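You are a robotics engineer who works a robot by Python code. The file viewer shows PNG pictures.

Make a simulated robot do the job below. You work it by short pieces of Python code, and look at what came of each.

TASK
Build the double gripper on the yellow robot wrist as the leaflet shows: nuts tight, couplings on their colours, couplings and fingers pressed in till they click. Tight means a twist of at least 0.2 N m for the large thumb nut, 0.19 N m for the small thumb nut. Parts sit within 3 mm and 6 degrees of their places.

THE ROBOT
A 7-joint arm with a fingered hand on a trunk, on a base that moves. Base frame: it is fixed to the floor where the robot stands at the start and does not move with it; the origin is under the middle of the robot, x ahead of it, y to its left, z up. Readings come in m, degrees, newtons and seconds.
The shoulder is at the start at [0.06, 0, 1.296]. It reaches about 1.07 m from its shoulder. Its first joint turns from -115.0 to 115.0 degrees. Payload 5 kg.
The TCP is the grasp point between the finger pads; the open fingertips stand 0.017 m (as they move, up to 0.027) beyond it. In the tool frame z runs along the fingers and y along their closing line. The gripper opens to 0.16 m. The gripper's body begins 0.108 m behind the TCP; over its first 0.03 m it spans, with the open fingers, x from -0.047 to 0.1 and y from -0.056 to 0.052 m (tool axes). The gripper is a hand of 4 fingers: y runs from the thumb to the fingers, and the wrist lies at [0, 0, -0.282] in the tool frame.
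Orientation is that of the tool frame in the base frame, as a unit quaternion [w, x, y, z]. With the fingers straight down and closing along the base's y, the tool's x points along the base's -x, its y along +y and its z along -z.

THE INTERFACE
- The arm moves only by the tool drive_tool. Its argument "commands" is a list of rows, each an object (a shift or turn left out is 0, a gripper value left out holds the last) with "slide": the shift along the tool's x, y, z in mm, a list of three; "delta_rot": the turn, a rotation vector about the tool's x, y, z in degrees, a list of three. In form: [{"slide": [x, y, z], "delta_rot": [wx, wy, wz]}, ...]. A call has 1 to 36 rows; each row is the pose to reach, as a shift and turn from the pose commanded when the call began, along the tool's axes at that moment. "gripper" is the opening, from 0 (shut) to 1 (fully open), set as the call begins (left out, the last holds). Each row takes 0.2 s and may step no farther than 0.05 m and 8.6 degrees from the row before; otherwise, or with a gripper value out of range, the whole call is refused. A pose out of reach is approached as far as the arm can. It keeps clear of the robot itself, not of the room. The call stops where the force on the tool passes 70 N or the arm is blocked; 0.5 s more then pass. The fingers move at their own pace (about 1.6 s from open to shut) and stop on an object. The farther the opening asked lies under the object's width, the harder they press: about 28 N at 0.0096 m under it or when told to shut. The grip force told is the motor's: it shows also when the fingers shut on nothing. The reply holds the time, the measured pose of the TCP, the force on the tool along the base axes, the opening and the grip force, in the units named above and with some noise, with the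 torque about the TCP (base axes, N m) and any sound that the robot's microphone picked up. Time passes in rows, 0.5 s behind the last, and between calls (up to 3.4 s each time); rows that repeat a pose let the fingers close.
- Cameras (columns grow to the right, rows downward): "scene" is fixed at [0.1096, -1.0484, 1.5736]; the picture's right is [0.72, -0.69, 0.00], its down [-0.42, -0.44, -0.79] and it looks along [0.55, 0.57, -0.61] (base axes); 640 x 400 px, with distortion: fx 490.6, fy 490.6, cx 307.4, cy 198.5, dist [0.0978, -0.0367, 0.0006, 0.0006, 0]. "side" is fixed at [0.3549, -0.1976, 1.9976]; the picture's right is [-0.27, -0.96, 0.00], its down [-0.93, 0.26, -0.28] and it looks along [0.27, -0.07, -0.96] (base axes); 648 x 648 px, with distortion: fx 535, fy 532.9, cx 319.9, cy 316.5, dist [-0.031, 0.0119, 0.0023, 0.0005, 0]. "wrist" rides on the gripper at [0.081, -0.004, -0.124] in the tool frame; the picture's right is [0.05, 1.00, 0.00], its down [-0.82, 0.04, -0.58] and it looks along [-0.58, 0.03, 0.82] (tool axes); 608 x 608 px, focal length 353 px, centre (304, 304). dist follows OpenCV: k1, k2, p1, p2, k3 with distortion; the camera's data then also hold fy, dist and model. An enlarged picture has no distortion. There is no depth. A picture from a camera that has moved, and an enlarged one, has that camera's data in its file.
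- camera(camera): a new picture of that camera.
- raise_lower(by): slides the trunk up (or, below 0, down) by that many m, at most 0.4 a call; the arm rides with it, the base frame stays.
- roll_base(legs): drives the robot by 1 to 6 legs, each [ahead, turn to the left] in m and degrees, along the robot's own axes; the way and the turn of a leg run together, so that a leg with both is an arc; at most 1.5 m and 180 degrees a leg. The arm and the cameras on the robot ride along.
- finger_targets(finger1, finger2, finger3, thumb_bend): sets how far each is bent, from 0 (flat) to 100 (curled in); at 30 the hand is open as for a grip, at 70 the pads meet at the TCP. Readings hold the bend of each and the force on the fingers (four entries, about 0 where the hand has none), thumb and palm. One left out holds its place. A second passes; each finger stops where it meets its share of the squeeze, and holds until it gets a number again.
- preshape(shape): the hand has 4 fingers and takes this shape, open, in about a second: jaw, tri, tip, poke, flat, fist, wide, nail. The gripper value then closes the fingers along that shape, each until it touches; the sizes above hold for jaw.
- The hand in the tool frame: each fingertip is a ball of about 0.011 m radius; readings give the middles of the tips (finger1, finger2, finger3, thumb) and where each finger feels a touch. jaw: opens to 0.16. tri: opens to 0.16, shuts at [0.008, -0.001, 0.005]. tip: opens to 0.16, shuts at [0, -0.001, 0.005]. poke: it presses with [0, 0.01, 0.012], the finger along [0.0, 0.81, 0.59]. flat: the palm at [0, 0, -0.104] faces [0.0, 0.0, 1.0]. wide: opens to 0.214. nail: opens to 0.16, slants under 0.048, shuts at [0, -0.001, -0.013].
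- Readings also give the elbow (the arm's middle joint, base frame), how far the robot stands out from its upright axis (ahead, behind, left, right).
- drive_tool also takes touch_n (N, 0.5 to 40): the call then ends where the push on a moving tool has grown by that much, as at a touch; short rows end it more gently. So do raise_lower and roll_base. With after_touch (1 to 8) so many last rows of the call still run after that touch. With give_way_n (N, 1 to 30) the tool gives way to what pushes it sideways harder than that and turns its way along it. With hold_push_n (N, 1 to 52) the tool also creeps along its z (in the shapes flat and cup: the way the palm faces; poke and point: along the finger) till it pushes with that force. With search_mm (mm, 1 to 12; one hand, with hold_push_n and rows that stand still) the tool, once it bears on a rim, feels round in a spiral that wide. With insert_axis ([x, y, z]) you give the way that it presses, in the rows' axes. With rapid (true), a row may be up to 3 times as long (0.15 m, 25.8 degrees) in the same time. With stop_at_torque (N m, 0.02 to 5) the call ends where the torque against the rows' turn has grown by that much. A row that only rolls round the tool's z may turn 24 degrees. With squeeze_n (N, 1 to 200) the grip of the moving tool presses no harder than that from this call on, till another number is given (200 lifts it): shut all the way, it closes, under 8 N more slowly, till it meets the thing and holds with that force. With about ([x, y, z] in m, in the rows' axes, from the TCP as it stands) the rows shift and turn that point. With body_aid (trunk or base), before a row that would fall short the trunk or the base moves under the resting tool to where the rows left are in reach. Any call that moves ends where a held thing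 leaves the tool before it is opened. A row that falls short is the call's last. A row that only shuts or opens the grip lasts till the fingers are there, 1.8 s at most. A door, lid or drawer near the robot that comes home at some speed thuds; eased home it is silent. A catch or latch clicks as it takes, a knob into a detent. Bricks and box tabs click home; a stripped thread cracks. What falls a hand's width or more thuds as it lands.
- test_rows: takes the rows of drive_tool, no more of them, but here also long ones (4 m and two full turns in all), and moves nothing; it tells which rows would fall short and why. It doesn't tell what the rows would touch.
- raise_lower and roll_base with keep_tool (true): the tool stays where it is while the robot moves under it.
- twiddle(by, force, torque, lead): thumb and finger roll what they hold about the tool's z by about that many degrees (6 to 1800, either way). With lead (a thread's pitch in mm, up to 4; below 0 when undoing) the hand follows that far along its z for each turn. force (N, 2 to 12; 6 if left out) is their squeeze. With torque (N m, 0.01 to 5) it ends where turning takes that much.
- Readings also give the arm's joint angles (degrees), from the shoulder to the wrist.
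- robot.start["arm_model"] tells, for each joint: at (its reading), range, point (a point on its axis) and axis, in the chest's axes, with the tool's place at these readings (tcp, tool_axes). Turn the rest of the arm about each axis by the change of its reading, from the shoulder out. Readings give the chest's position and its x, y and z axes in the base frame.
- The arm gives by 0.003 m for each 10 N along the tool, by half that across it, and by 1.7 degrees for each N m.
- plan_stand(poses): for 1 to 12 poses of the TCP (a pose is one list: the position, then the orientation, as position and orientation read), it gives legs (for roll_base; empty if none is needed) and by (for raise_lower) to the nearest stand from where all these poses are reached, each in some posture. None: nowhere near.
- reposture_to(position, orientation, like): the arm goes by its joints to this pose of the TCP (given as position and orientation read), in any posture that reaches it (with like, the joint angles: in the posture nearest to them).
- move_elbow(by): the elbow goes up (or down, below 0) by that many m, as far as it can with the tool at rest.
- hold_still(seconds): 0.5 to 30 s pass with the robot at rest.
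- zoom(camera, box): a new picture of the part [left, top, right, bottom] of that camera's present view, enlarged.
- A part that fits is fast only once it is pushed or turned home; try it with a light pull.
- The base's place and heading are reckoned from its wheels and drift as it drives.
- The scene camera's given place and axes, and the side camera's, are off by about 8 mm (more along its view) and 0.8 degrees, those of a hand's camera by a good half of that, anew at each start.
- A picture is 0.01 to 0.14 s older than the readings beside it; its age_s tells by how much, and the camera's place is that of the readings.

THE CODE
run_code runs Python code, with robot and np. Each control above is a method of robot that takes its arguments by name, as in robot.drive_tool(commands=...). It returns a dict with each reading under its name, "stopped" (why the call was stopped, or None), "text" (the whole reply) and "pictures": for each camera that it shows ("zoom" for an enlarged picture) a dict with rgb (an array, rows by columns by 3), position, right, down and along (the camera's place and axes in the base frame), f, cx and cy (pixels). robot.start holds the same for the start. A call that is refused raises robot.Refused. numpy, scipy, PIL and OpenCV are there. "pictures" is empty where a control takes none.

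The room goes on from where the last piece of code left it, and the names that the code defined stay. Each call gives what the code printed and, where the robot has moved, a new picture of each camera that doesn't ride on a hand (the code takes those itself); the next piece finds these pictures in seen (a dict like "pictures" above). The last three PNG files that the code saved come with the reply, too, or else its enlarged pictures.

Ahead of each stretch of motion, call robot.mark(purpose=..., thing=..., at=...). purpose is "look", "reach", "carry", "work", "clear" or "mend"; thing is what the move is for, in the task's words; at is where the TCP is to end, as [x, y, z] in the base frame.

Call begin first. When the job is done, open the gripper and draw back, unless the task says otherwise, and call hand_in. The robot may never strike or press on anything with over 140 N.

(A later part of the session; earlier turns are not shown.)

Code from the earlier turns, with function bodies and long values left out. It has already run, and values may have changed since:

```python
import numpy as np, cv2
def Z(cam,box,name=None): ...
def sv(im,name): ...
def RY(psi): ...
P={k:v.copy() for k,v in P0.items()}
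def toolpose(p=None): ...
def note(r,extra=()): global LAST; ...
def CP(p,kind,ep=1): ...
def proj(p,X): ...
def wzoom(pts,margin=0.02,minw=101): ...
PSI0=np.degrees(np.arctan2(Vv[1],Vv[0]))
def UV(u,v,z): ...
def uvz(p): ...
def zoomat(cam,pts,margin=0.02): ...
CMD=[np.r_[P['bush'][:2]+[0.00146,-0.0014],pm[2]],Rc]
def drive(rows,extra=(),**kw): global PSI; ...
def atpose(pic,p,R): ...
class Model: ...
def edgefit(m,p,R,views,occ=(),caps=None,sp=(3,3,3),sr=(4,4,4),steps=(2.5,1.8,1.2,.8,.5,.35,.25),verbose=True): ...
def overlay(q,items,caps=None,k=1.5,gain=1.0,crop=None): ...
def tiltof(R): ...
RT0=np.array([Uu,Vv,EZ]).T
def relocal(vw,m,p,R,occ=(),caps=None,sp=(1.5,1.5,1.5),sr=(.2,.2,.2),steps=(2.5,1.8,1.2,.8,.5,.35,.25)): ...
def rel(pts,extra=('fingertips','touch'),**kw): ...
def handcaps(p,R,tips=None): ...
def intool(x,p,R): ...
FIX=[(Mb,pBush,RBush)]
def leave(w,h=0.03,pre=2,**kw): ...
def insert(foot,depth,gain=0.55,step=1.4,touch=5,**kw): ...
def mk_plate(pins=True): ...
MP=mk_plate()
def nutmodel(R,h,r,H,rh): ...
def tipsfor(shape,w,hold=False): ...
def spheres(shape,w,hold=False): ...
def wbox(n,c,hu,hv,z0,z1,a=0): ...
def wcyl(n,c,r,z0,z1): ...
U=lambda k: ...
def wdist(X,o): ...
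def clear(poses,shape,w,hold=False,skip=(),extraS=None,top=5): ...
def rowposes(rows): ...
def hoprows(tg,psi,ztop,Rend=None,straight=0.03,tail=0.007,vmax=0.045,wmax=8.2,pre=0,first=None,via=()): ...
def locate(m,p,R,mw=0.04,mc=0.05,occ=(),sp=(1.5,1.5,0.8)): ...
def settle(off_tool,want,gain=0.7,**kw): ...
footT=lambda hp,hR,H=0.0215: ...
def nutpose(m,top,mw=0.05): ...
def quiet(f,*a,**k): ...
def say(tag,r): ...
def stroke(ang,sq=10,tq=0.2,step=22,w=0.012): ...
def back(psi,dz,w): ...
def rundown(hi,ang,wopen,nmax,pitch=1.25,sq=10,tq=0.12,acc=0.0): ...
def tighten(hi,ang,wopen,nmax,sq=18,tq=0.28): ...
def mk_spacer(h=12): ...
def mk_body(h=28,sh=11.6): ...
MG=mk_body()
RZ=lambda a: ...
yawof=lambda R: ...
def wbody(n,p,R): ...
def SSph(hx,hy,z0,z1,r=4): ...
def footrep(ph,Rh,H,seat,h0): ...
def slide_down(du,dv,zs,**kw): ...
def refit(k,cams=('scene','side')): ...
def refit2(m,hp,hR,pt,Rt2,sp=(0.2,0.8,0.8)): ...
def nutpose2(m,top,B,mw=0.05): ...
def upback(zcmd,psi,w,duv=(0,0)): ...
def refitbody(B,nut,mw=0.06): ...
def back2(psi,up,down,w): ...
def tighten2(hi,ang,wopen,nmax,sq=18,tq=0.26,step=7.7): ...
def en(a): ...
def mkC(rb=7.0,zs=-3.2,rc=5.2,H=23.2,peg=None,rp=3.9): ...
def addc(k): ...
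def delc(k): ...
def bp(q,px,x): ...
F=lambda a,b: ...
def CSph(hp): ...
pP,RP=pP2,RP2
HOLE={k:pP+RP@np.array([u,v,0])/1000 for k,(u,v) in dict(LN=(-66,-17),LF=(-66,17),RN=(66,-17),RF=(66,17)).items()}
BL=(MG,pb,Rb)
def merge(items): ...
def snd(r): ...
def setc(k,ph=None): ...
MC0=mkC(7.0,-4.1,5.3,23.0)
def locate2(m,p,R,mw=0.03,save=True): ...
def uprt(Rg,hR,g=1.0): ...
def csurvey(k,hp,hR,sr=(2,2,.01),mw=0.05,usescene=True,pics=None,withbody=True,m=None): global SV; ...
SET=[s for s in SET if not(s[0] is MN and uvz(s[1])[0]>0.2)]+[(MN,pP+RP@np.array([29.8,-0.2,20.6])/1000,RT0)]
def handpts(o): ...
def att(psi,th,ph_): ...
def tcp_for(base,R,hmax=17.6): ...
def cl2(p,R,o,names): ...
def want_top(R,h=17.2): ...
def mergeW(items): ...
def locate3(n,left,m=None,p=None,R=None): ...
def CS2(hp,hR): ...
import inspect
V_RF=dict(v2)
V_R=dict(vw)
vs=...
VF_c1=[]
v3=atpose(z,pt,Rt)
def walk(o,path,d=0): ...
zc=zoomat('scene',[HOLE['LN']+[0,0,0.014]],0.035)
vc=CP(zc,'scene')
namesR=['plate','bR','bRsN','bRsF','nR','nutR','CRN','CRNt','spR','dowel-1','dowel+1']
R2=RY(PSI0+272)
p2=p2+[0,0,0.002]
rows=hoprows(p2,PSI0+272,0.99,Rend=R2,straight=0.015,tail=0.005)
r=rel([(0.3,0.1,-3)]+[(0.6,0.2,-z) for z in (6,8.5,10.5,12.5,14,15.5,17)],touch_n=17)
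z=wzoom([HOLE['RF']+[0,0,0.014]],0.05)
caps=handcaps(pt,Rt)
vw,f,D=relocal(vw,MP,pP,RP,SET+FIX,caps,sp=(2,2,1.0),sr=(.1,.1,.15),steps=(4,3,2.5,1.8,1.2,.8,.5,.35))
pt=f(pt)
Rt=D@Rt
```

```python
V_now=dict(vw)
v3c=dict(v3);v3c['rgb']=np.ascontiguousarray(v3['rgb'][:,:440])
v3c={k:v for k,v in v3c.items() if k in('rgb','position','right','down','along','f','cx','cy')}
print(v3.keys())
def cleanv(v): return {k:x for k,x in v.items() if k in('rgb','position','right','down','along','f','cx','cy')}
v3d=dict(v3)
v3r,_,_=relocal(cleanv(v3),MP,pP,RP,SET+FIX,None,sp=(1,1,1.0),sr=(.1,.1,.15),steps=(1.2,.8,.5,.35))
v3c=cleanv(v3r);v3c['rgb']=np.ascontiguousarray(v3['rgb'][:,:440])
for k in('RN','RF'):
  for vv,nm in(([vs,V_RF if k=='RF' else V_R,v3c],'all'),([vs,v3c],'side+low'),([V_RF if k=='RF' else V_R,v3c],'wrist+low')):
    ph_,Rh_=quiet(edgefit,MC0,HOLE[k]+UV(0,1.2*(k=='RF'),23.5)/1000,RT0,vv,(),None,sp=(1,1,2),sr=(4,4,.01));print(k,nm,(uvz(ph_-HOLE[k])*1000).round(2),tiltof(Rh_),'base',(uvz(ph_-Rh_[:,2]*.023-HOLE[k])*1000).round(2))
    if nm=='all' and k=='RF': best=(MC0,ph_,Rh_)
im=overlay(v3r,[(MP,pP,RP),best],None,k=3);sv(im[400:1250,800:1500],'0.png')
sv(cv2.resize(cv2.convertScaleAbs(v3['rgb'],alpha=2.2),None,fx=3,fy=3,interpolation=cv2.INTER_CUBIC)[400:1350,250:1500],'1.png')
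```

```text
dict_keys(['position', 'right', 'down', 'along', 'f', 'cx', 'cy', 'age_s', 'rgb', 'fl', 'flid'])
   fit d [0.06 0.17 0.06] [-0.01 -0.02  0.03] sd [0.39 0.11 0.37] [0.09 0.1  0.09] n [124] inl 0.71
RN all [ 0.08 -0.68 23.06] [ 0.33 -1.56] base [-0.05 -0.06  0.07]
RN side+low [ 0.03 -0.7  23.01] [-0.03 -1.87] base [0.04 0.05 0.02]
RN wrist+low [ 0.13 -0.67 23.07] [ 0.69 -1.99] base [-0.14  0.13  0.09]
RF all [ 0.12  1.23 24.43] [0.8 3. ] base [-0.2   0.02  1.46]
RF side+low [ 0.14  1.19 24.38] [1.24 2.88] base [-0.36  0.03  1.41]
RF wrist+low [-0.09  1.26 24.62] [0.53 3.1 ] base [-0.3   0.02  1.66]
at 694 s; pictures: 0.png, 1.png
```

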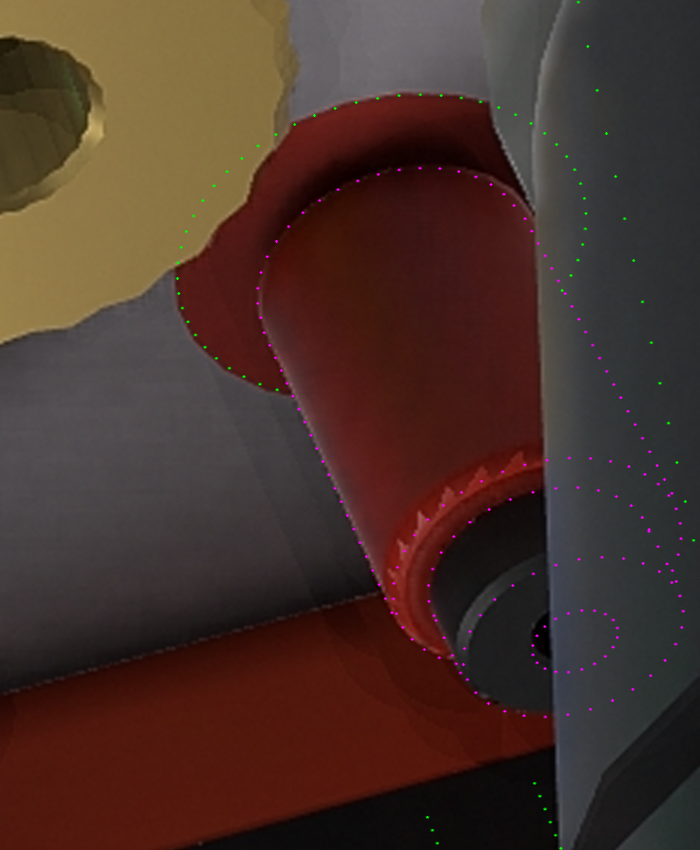

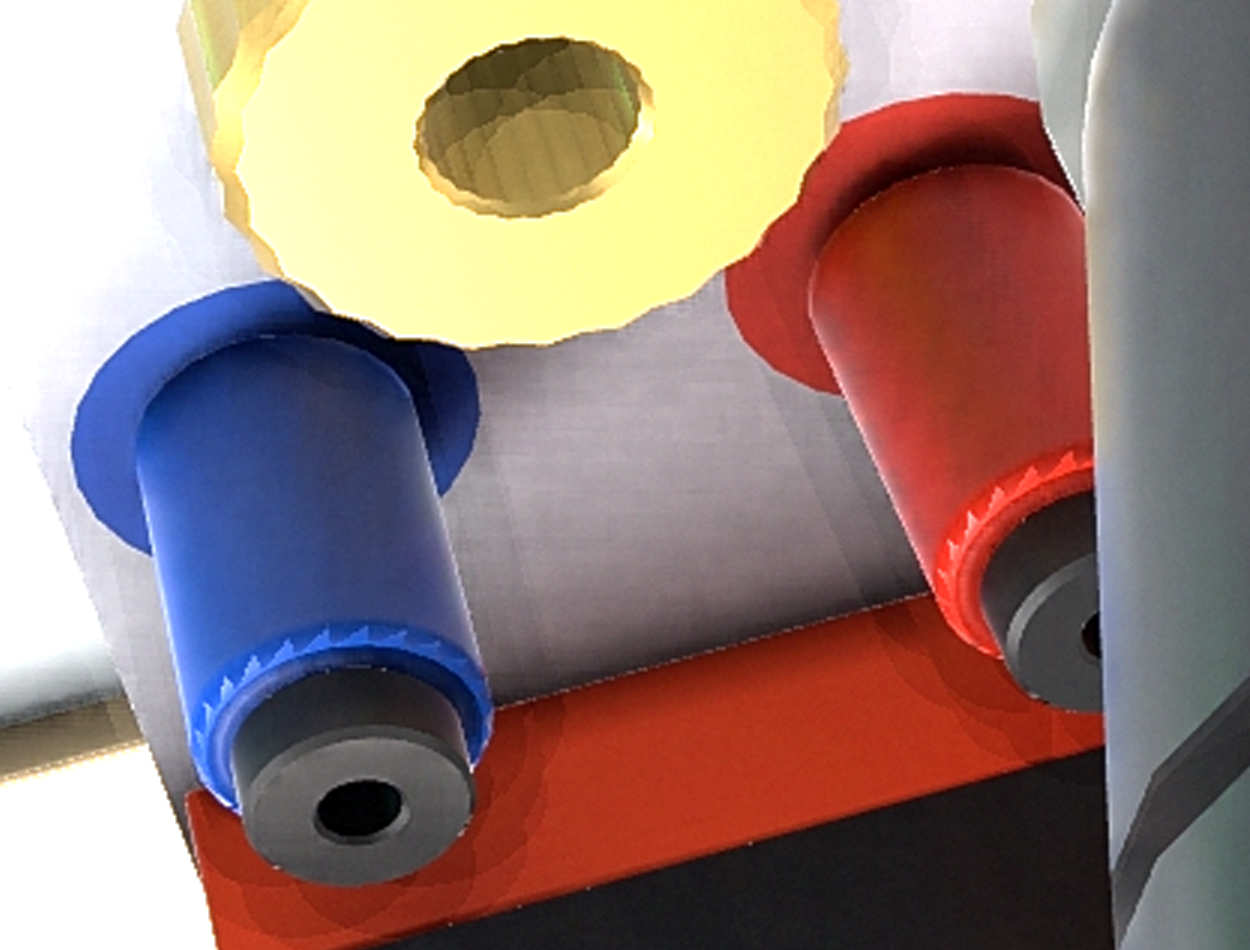

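```python
r=rel([(0.6,-1.4,2),(1.2,-2.8,1.5)]+[(1.2,-2.8,-z) for z in (1,3.5,6,8,10,11.5,12.5)],touch_n=27)
print(snd(r))
z=wzoom([HOLE['RF']+[0,0,0.014]],0.05);pt,Rt=toolpose(z);pt=np.array(LAST['position'])+[0,0,0.0008];vw=atpose(z,pt,Rt);caps=handcaps(pt,Rt)
vw,f,D=relocal(vw,MP,pP,RP,SET+FIX,caps,sp=(2,2,1.0),sr=(.1,.1,.15),steps=(4,3,2.5,1.8,1.2,.8,.5,.35));pt=f(pt);Rt=D@Rt
print('tool-cmd',(uvz(pt-CMD[0])*1000).round(2),'axis in tool',(Rt.T@(HOLE['RF']+UV(0,0,23)/1000-pt)*1000).round(2))
sv(overlay(vw,[(MP,pP,RP),best,SET[2]]+FIX,handcaps(pt,Rt)),'0.png')
```

```text
t 696.1 stop stopped in row 9: the force on the tool changed by as much as was asked; the commanded pose now lies on the row's line, as far along as the tool got pos [0.6161, -0.3862, 0.9495] F [1.2, 1.1, 5.8] T [0.03, -0.02, 0.01] w 0.0001 gf 27.0 ff [0.0, 0.0, 0.0, 0.0, 0.0, 0.1]
   | fingertips: [[0.0299, 0.1034, 0.0023], [0.0003, 0.0053, 0.0051], [-0.0305, 0.0956, 0.004], [0.0004, -0.0101, 0.003]]
   | joints allow a turn about the tool's z of: [260.0, -200.0]
   | stopped in row 9: the force on the tool changed by as much as was asked; the commanded pose now lies on the row's line, as far along as the tool got
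   rows 9 uvz [267.09 675.77 949.76] meas-cmd uvz [ 0.08  1.8  -0.  ] rot [ 0.59  0.01 -0.28] psi-PSI0 271.72 j [7.5, 38.0, -0.3, 118.5, -5.7, 26.5, -17.8]
   cmd moved [ 1.2 -2.8 -1.3] reading uvz [266.3 676.6 949.5]
[]
   fit d [-0.11  0.42 -0.19] [-0.   -0.    0.07] sd [0.1  0.09 0.24] [0.1  0.1  0.08] n [125] inl 0.76
tool-cmd [-0.62  2.15  0.73] axis in tool [ 0.45 -2.97 17.23]
at 696 s; pictures: scene, side, 0.png
```

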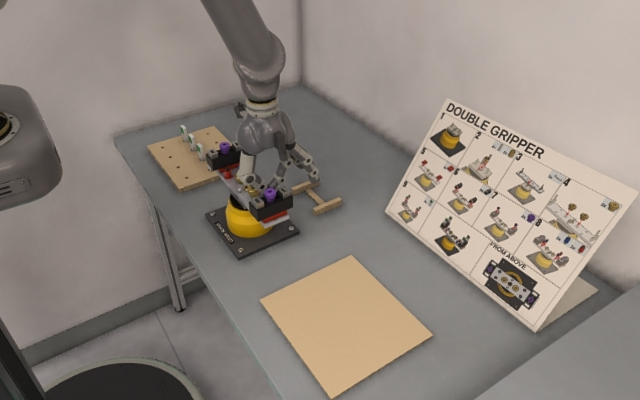

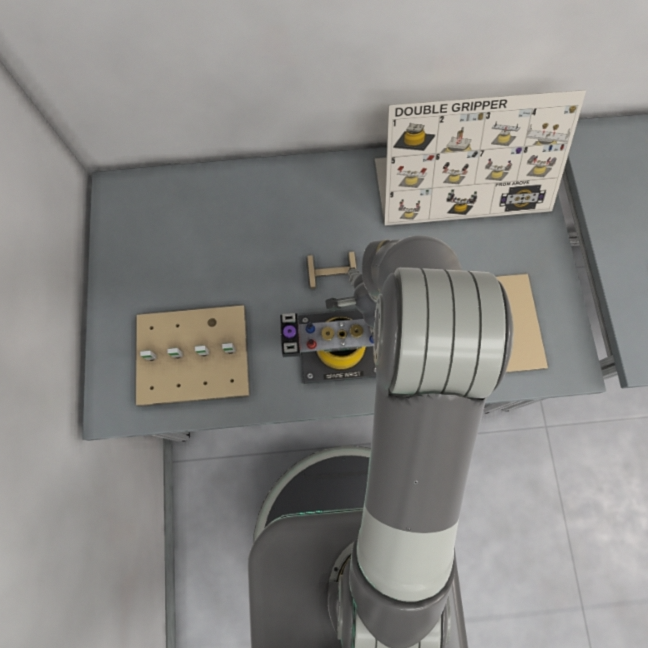

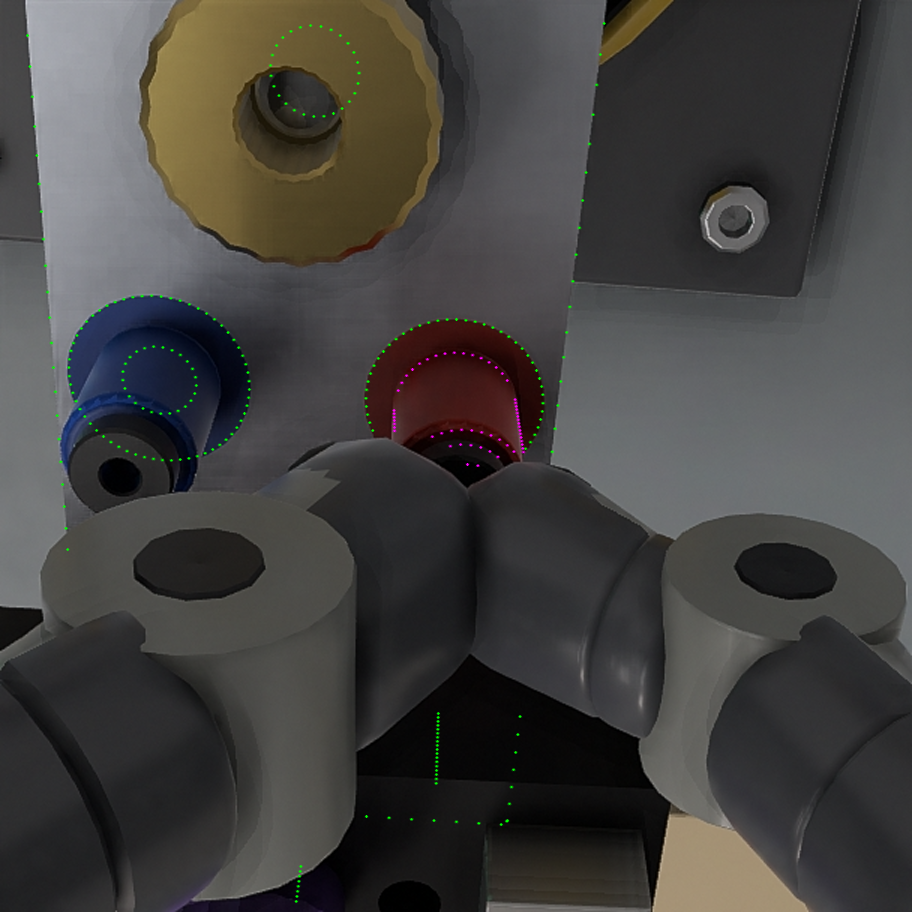

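```python
zc=zoomat('scene',[P['f1']-[0,0,0.025],P['f4']-[0,0,0.025]],0.035);vcF=CP(zc,'scene')
zs=zoomat('side',[P['f1']-[0,0,0.025],P['f4']-[0,0,0.025]],0.03);vsF=CP(zs,'side')
sv(cv2.resize(zc['rgb'],None,fx=2.2,fy=2.2,interpolation=cv2.INTER_CUBIC),'0.png');sv(cv2.resize(zs['rgb'],None,fx=2,fy=2,interpolation=cv2.INTER_CUBIC)[400:900],'1.png')
z=Z('scene',[385,170,545,320]);sv(cv2.resize(z['rgb'],None,fx=2,fy=2,interpolation=cv2.INTER_CUBIC),'2.png')
print([ (type(m).__name__,(uvz(p)*1000).round(1)) for m,p,R in SET],len(FIX));print([a for a in dir(MG) if not a.startswith('_')])
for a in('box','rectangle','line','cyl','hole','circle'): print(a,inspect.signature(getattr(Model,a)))
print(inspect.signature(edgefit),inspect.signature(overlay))
```

```text
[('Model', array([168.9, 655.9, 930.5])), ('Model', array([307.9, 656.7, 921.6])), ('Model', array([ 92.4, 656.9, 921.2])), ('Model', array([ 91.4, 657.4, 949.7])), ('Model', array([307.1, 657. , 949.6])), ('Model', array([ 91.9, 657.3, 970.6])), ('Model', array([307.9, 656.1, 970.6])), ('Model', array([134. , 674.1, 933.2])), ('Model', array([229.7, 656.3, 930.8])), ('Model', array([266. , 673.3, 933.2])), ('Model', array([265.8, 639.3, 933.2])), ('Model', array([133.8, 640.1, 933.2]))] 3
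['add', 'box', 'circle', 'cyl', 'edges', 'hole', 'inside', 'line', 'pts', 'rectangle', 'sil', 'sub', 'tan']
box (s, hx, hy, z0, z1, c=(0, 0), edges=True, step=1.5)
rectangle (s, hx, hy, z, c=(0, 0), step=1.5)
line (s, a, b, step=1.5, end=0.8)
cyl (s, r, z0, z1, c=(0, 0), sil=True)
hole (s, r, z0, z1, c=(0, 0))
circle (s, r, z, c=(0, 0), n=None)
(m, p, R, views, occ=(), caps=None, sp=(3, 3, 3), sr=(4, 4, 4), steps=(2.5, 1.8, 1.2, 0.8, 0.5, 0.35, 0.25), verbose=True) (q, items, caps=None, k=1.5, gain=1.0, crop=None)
at 696 s; pictures: 0.png, 1.png, 2.png
```

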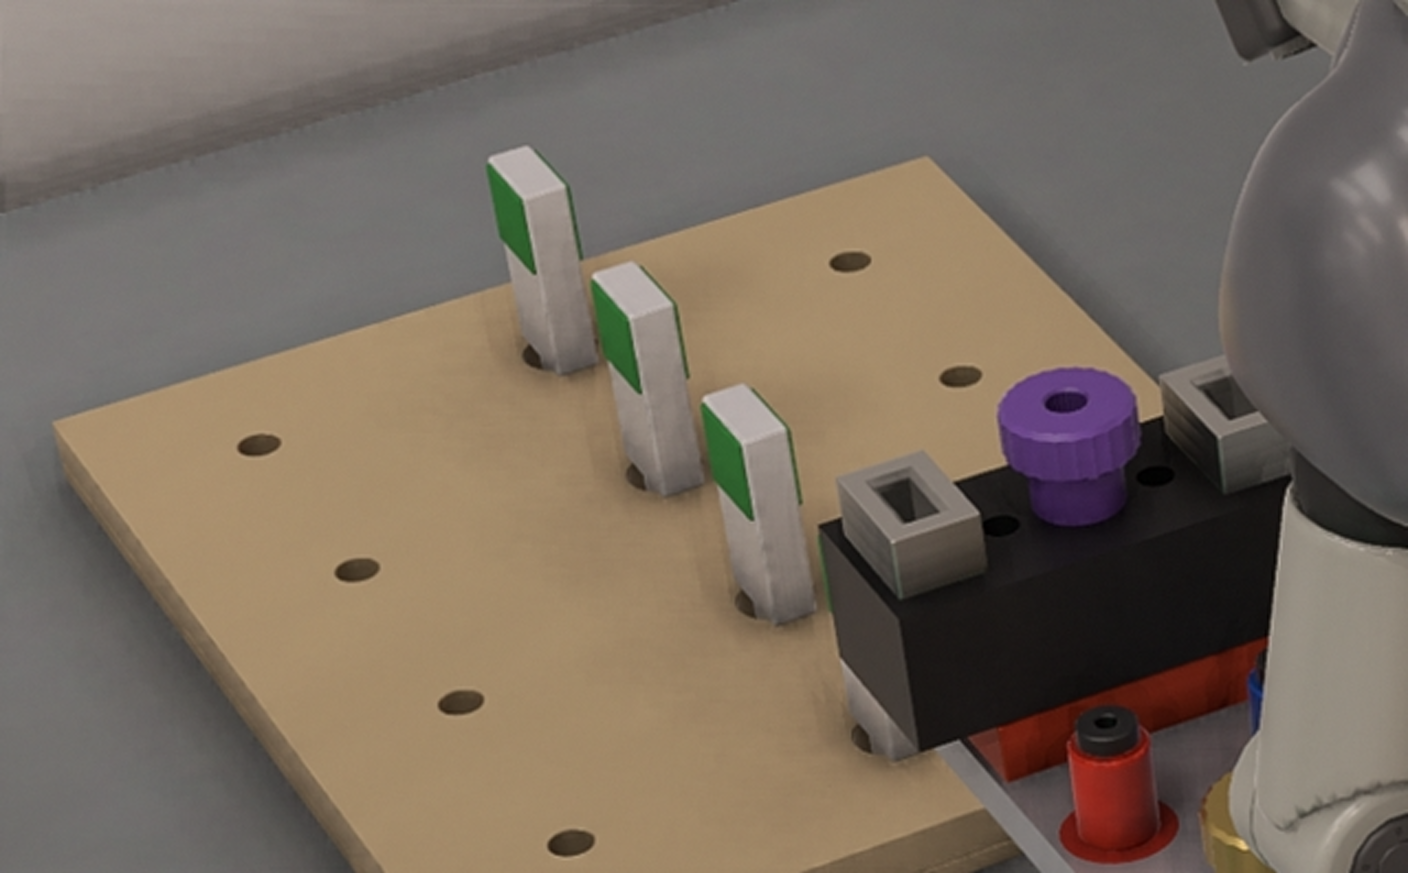

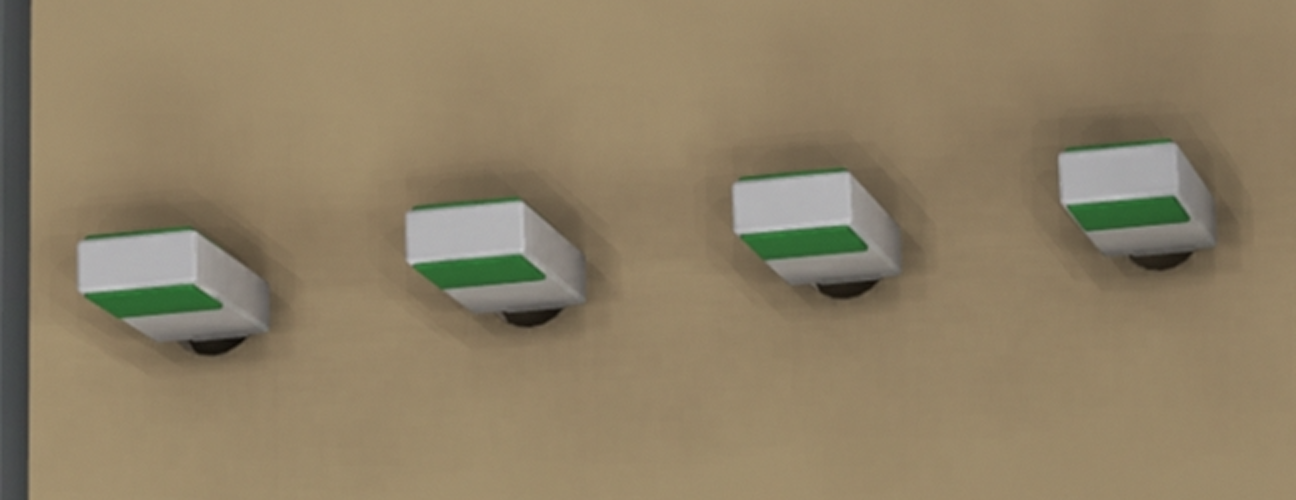

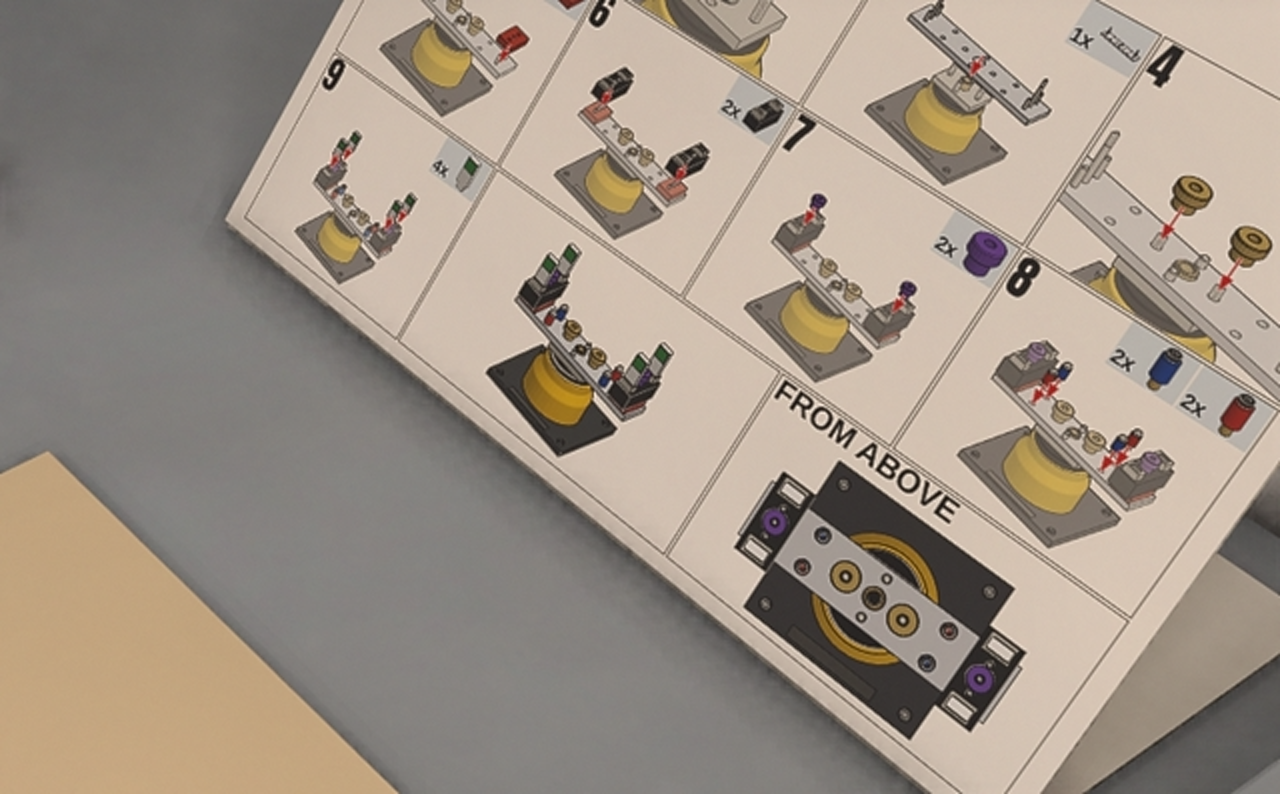

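```python
def mkF(pz0=-23,pz1=-1,ph=9,pt_=5.8,H=50,peg=None):
    m=Model();m.box(10,5,-H,0);m.box(ph,pt_,pz0,pz1)
    if peg: m.box(peg[0],peg[1],-H-peg[2],-H)
    return m
MF0=mkF()
FP={}
for n in('f1','f2','f3','f4'):
    vv=[vsF]+([vcF] if n!='f4' else [])
    p,R=edgefit(MF0,P[n],RT0,vv,(),None,sp=(2,2,1),sr=(.5,.5,3));FP[n]=(p,R);print(n,(uvz(p)*1000).round(2),tiltof(R),round(yawof(R),2))
it=[(MF0,*FP[n]) for n in FP]
sv(overlay(vcF,it,None,k=3.5)[150:1150,700:1500],'0.png');sv(overlay(vsF,it,None,k=2.5)[600:1000],'1.png')
sv(np.hstack([overlay(v,it,None,k=1.3) for v in VF_c1]),'2.png')
```

```text
fit d [-1.31  0.92 -0.87] [0.92 0.46 0.52] sd [0.17 0.11 0.28] [0.17 0.26 0.34] n [237, 222] inl 0.56
f1 [-230.28  665.28  863.68] [ 0.46 -0.92] 0.52
   fit d [-0.64  0.57 -0.44] [0.91 0.23 0.14] sd [0.15 0.11 0.25] [0.18 0.27 0.36] n [237, 222] inl 0.5
f2 [-170.3   665.27  864.1 ] [ 0.23 -0.91] 0.14
   fit d [-0.86  0.71 -0.95] [0.85 0.11 0.27] sd [0.15 0.11 0.27] [0.18 0.26 0.36] n [225, 222] inl 0.52
f3 [-110.6   665.41  863.61] [ 0.11 -0.85] 0.27
   fit d [0.25 0.52 0.18] [0.6  0.02 5.24] sd [0.2  0.27 0.98] [0.24 0.24 0.54] n [227] inl 0.62
f4 [-50.   665.19 864.77] [ 0.05 -0.6 ] 5.24
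at 696 s; pictures: 0.png, 1.png, 2.png
```

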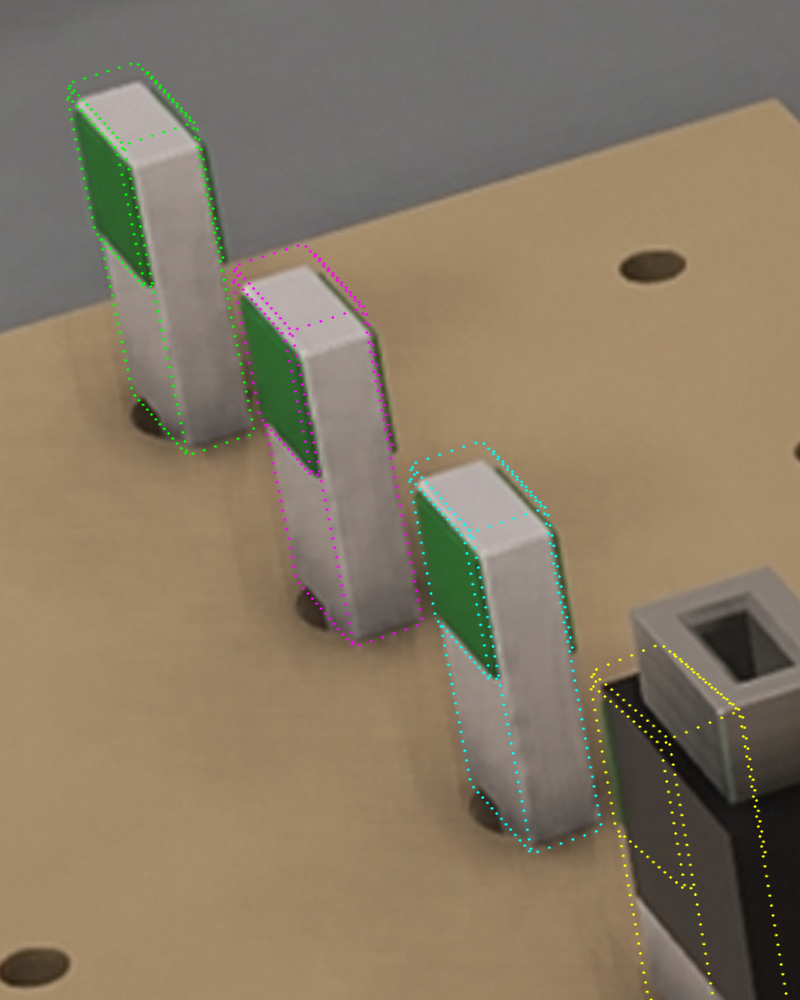

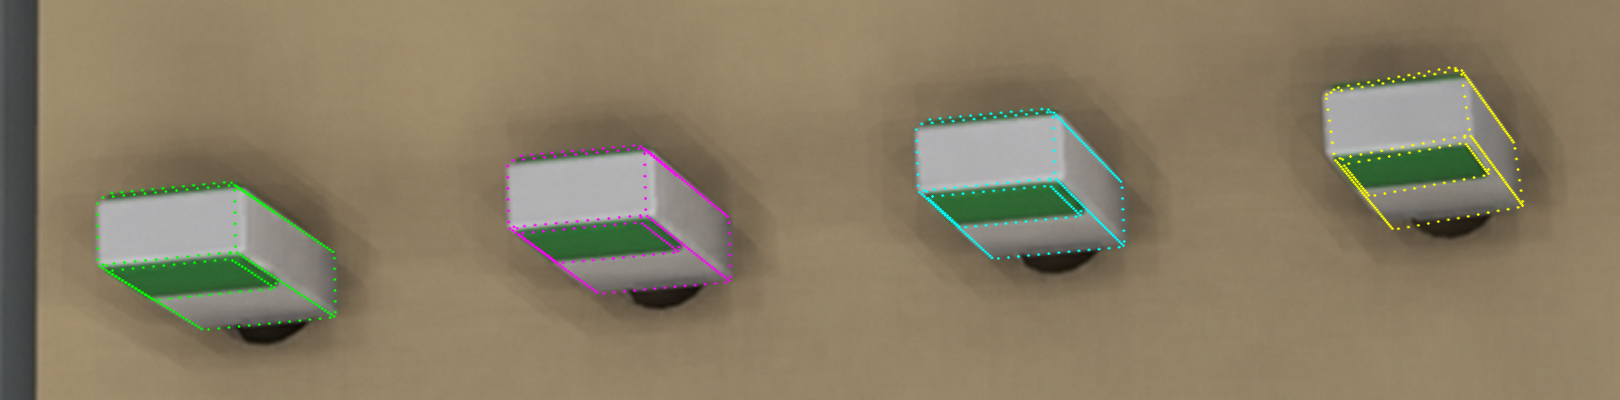

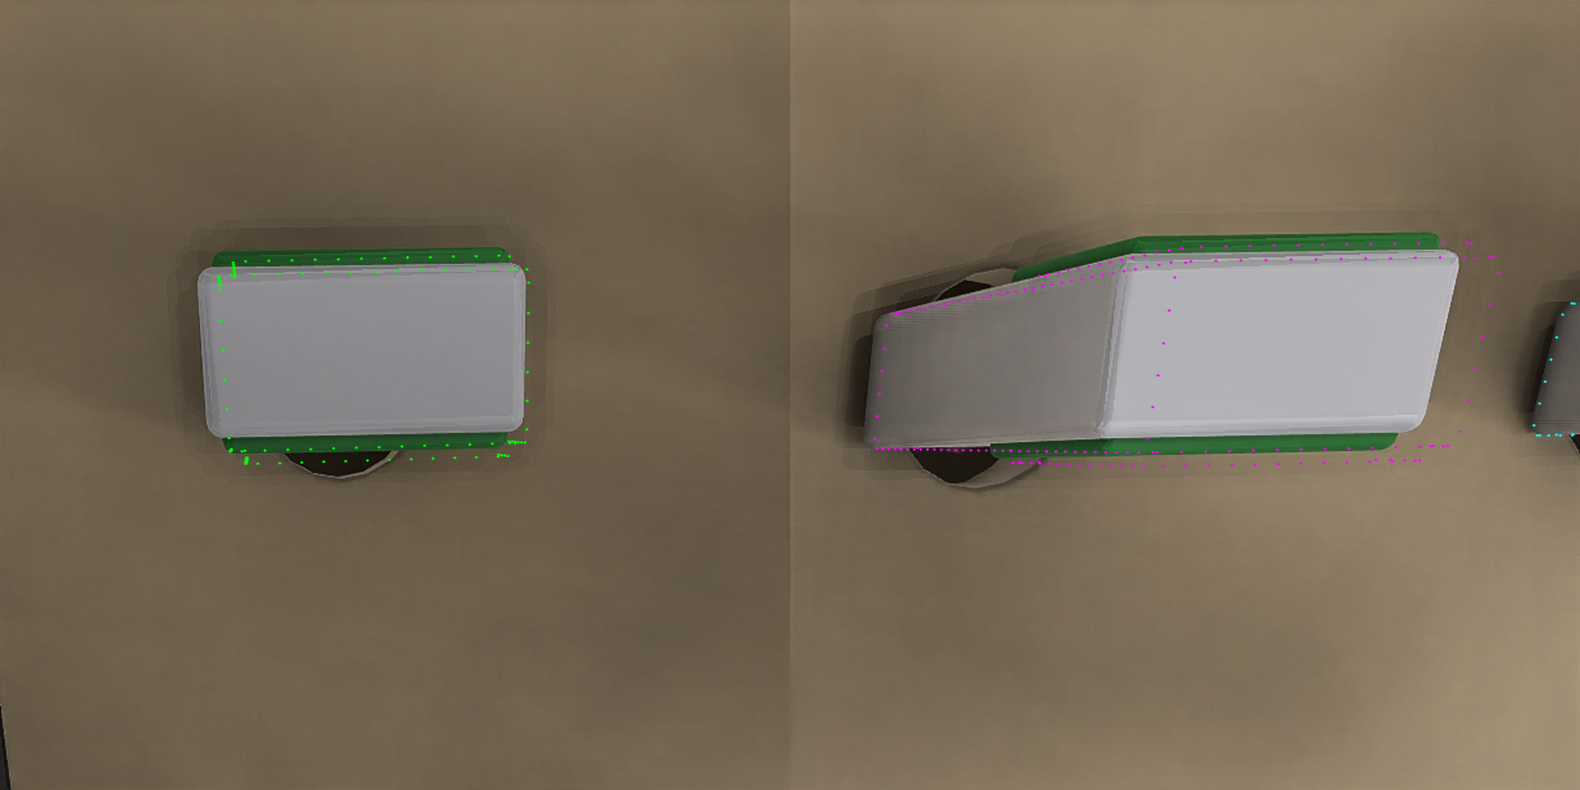

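```python
from scipy.optimize import least_squares
obs=[]
for (x,y),s in(((1118,253),(-1,1,0)),((1460,250),(1,1,0)),((1423,432),(1,-1,0)),((1097,437),(-1,-1,0)),((876,315),(-1,1,1)),((863,444),(-1,-1,1))):
    obs.append((VF_c1[1],((x-790)/1.3,y/1.3),s,1.0))
for (x,y),s in(((241,285),(-1,-1,0)),((312,266),(-1,1,0)),((371,332),(1,1,0)),((302,355),(1,-1,0)),((357,642),(1,-1,1)),((422,622),(1,1,1))):
    obs.append((vcF,((x+700)/3.5,(y+150)/3.5),s,3.0))
for (x,y),s in(((508,164),(-1,1,0)),((653,151),(1,1,0)),((657,217),(1,-1,0)),((511,230),(-1,-1,0)),((732,279),(1,-1,1)),((600,291),(-1,-1,1))):
    obs.append((vsF,(x/2.5,(y+600)/2.5),s,3.0))
def res(x):
    u,v,z,hx,hy,H=x;o=[]
    for q,px,s,w in obs:
        X=UV(u+s[0]*hx,v+s[1]*hy,z-s[2]*H)/1000;o+=list((proj(q,X[None])[0]+0.5-px)*w)
    return np.array(o)
s=least_squares(res,[-170,665,860,10,5,46]);print(s.x.round(2),res(s.x).round(1))
def backz(q,px,axis,val):
    d=q['right']*(px[0]-0.5-q['cx'])/q['f']+q['down']*(px[1]-0.5-q['cy'])/q['f']+q['along'];o=uvz(np.array(q['position']))*1000;d=uvz(d)
    return o+d*(val-o[axis])/d[axis]
u,v,z,hx,hy,H=s.x
print('pad bottom',backz(vcF,((319+700)/3.5,(476+150)/3.5),1,v-hy-1)-[u,v,z],backz(VF_c1[1],((991-790)/1.3,457/1.3),1,v-hy-1)-[u,v,z])
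for px in((1137,237),(1440,233),(1398,448),(1110,453)): print((backz(VF_c1[1],((px[0]-790)/1.3,px[1]/1.3),2,z-1)-[u,v,z]).round(2))
for px in((199,268),(526,263),(524,432),(207,437)): print('f1',(backz(VF_c1[0],(px[0]/1.3,px[1]/1.3),2,z)).round(2))
for px in((975,268),(975,488),(908,447)): print('hole',(backz(VF_c1[1],((px[0]-790)/1.3,px[1]/1.3),2,814.1)).round(2))
```

```text
[-170.82  666.11  859.73   10.67    4.89   45.31] [ 5.8  1.5  1.2  0.5 -2.1 -1.1  0.3 -0.3  1.  -0.2  0.8  2.   1.2  2.8 -1.1  1.3  1.3  3.1  1.4  1.6 -1.2  2.6  0.8  1.2 -0.1 -0.9  0.4 -0.8 -3.2 -2.3 -2.9
 -2.3  0.2  1.4 -9.9  2. ]
pad bottom [ 11.2308  -5.8914 -17.8773] [ -3.854   -5.8914 -33.8765]
[-9.67  5.91 -1.  ]
[ 9.64  5.92 -1.  ]
[10.05 -5.86 -1.  ]
[-9.21 -5.83 -1.  ]
f1 [-241.65  670.97  859.73]
f1 [-219.95  671.01  859.73]
f1 [-219.89  661.05  859.73]
f1 [-241.84  661.11  859.73]
hole [-173.46  674.28  814.1 ]
hole [-171.04  657.84  814.1 ]
hole [-177.47  661.13  814.1 ]
at 696 s; pictures: none, as the robot has not moved
```

```python
def mkF(pz0=-21,pz1=-1,H=45,peg=None,e=0.0):
    m=Model();m.box(11-e,5-e,-H,0);m.box(10,6,pz0,pz1)
    if peg: m.box(peg[0],peg[1],-H-peg[2],-H)
    return m
MF0=mkF()
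for i,n in enumerate(('f1','f2','f3','f4')):
    vv=[vsF]+([vcF] if n!='f4' else [])+([VF_c1[i]] if i<2 else [])
    p,R=edgefit(MF0,UV(-230.8+60*i,666.1,859.2)/1000,RT0,vv,(),None,sp=(.5,.5,.3),sr=(.2,.2,1),steps=(1,.7,.5,.35,.25));FP[n]=(p,R);print(n,(uvz(p)*1000).round(2),tiltof(R),round(yawof(R),2))
it=[(MF0,*FP[n]) for n in FP]
sv(overlay(vcF,it,None,k=3.5)[150:1150,700:1500],'0.png');sv(overlay(vsF,it,None,k=2.5)[600:1000],'1.png')
sv(np.hstack([overlay(v,it,None,k=1.3) for v in VF_c1]),'2.png')
```

```text
fit d [-0.08 -0.01  0.05] [ 0.16  0.13 -0.96] sd [0.04 0.03 0.13] [0.09 0.17 0.16] n [220, 219, 153] inl 0.42
f1 [-230.88  666.09  859.25] [ 0.13 -0.16] -0.96
   fit d [0.45 0.02 0.17] [-0.07 -0.06  0.3 ] sd [0.06 0.02 0.11] [0.05 0.14 0.09] n [233, 219, 203] inl 0.54
f2 [-170.35  666.12  859.37] [-0.06  0.07] 0.3
   fit d [-0.26 -0.03  0.15] [ 0.03  0.02 -1.99] sd [0.11 0.08 0.18] [0.14 0.17 0.33] n [233, 219] inl 0.56
f3 [-111.06  666.07  859.35] [ 0.02 -0.03] -1.99
   fit d [ 0.19  0.24 -0.01] [ 0.09 -0.1   0.2 ] sd [0.11 0.11 0.3 ] [0.17 0.17 0.46] n [224] inl 0.46
f4 [-50.61 666.34 859.19] [-0.1  -0.09] 0.2
at 696 s; pictures: 0.png, 1.png, 2.png
```

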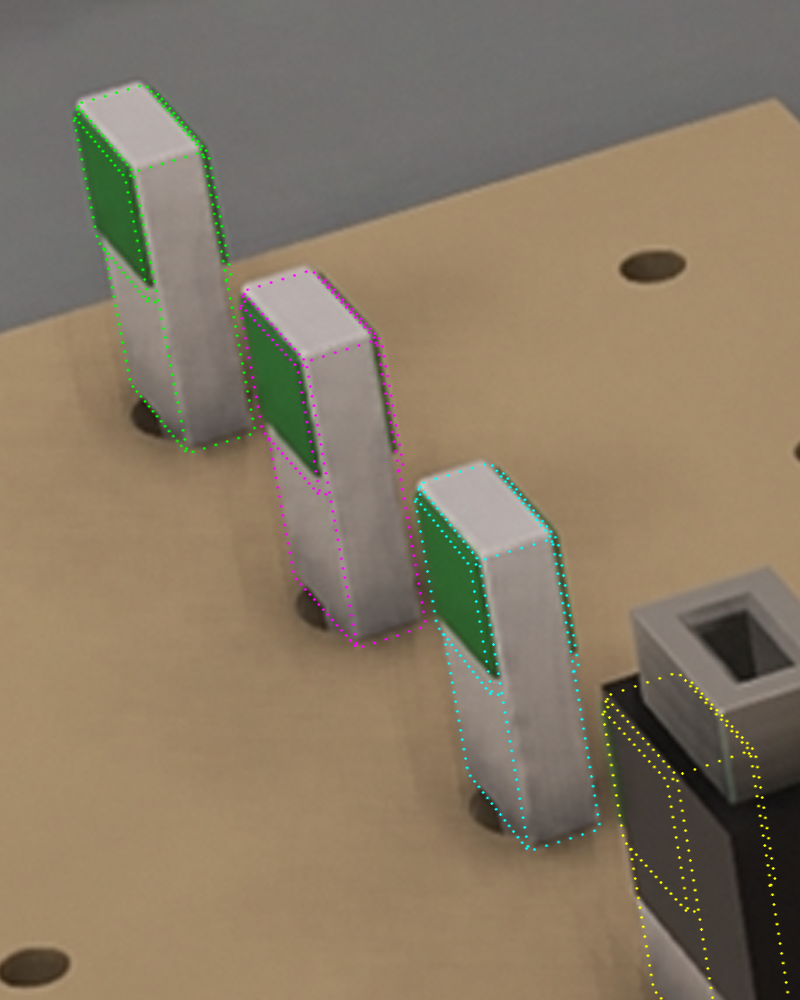

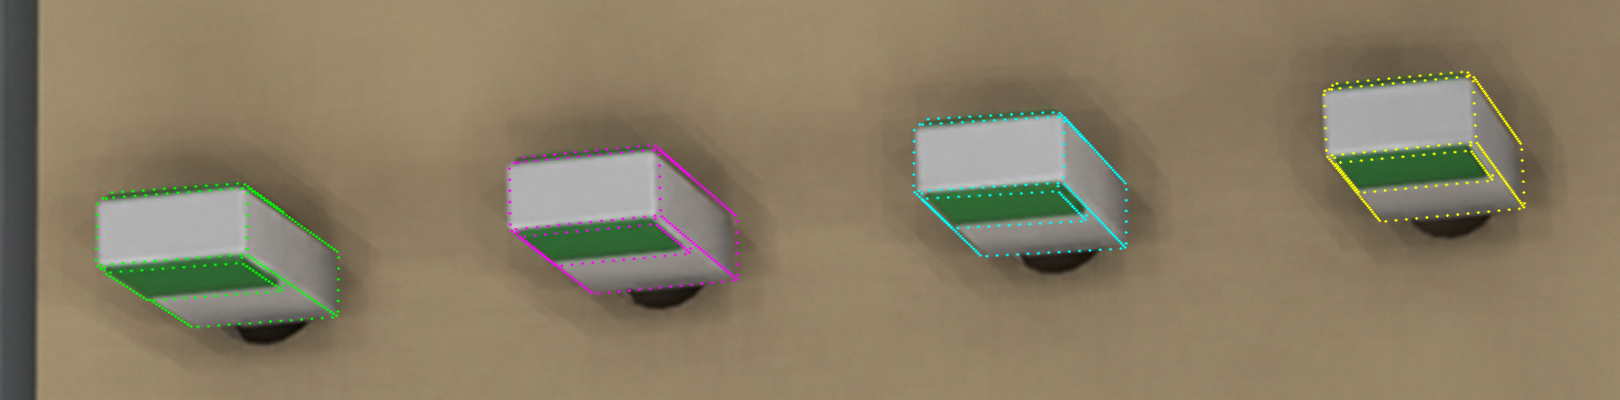

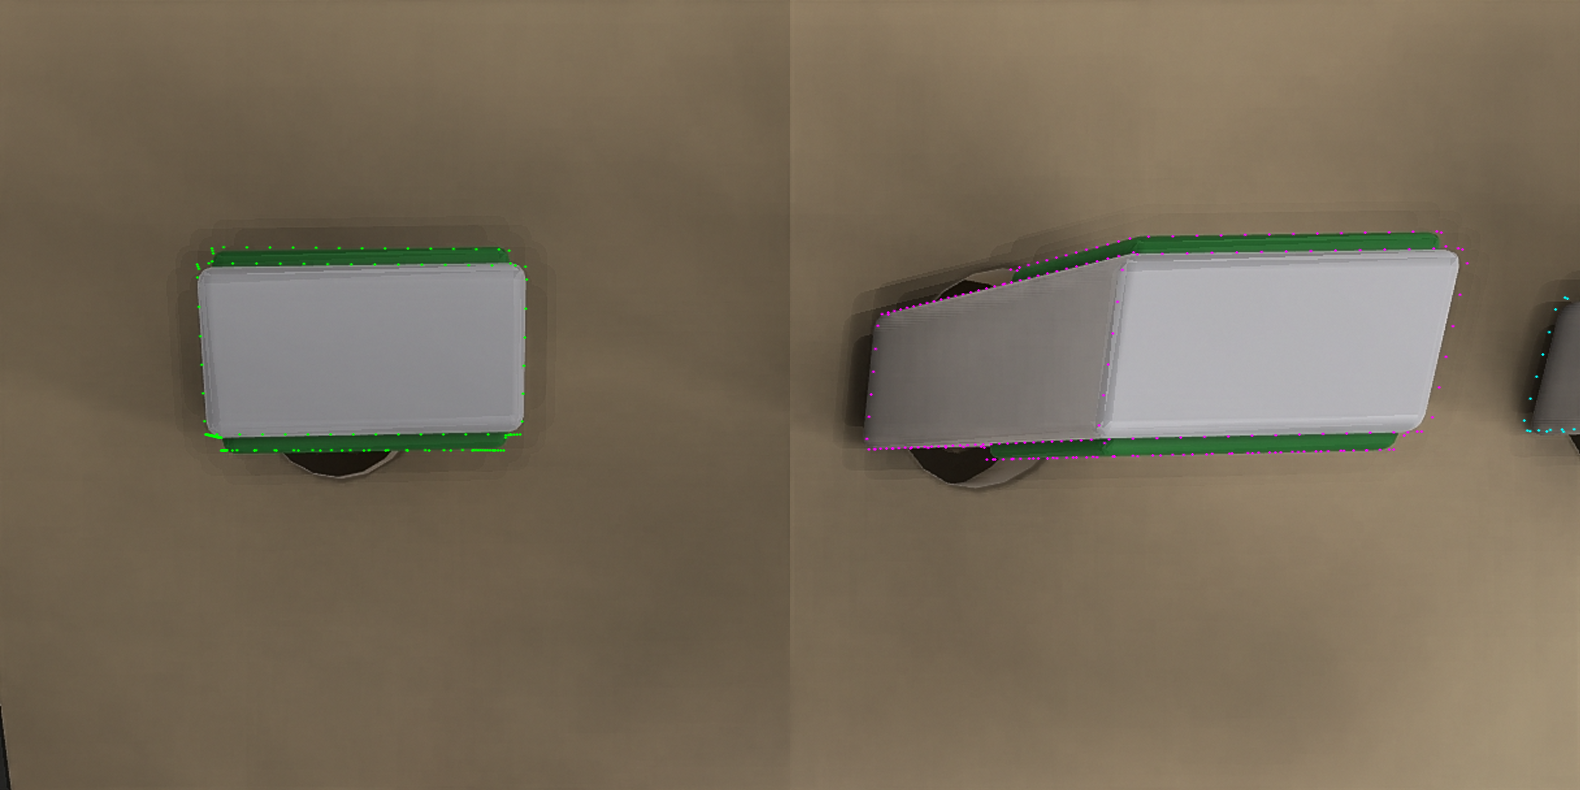

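```python
MF0=mkF(-19.6,-0.7,e=0.12)
q=SV['vw']
def quad(q,pxs,z,k):
    X=np.array([backz(q,(x/k,y/k),2,z) for x,y in pxs]);return X.mean(0).round(2),[round(float(np.linalg.norm(X[i]-X[(i+1)%4])),2) for i in range(4)],[round(float(np.degrees(np.arctan2(*(X[(i+1)%4]-X[i])[[1,0]]))),1) for i in range(4)]
for z in(961.2,962.2):
    print(z,quad(q,[(38,68),(263,33),(325,355),(121,378)],z,1.5));print(quad(q,[(89,104),(226,88),(279,320),(156,327)],z,1.5));print(quad(q,[(124,114),(214,110),(248,290),(169,297)],z-1.5,1.5))
for nm,pp in(('RF',[[(822,352),(966,340),(979,429),(835,443)],[(846,362),(949,354),(957,411),(853,421)]]),('RN',[[(872,700),(1020,686),(1033,781),(886,795)],[(898,713),(1001,705),(1009,765),(906,773)]])):
    for p_ in pp: print(nm,quad(vs,p_,961.8,2))
sv(cv2.resize(cv2.convertScaleAbs(q['rgb'],alpha=1.5)[0:290,0:260],None,fx=4,fy=4,interpolation=cv2.INTER_CUBIC),'0.png')
zc=zoomat('scene',[BL[1]+[0,0,0.008]],0.035);vc=CP(zc,'scene');sv(cv2.resize(zc['rgb'],None,fx=2.5,fy=2.5,interpolation=cv2.INTER_CUBIC),'1.png')
zs=zoomat('side',[BL[1]+[0,0,0.008]],0.045);vsL=CP(zs,'side');sv(cv2.resize(zs['rgb'],None,fx=2,fy=2,interpolation=cv2.INTER_CUBIC),'2.png')
```

```text
961.2 (array([ 91.46, 626.33, 961.2 ]), [16.62, 24.77, 16.69, 24.34], [90.0, -1.1, -91.5, 178.7])
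(array([ 91.23, 626.42, 961.2 ]), [10.19, 18.0, 9.8, 17.51], [88.1, 0.1, -94.9, -178.6])
(array([ 91.05, 626.3 , 959.7 ]), [6.72, 14.0, 6.34, 14.34], [84.2, -2.6, -93.0, 178.9])
962.2 (array([ 91.14, 626.56, 962.2 ]), [16.48, 24.57, 16.55, 24.14], [90.0, -1.1, -91.5, 178.7])
(array([ 90.91, 626.65, 962.2 ]), [10.1, 17.85, 9.72, 17.37], [88.1, 0.1, -94.9, -178.6])
(array([ 90.74, 626.53, 960.7 ]), [6.67, 13.89, 6.28, 14.22], [84.2, -2.6, -93.0, 178.9])
RF (array([307.58, 687.18, 961.8 ]), [24.72, 15.95, 24.66, 16.3], [-0.3, -89.6, -179.5, 90.5])
RF (array([307.79, 687.86, 961.8 ]), [17.66, 10.21, 17.82, 10.55], [-0.6, -89.9, -179.5, 89.2])
RN (array([308.35, 625.54, 961.8 ]), [25.04, 16.47, 24.76, 16.48], [0.3, -90.2, -179.7, 90.8])
RN (array([308.51, 625.78, 961.8 ]), [17.37, 10.4, 17.33, 10.4], [-0.7, -90.3, 179.3, 90.0])
at 696 s; pictures: 0.png, 1.png, 2.png
```

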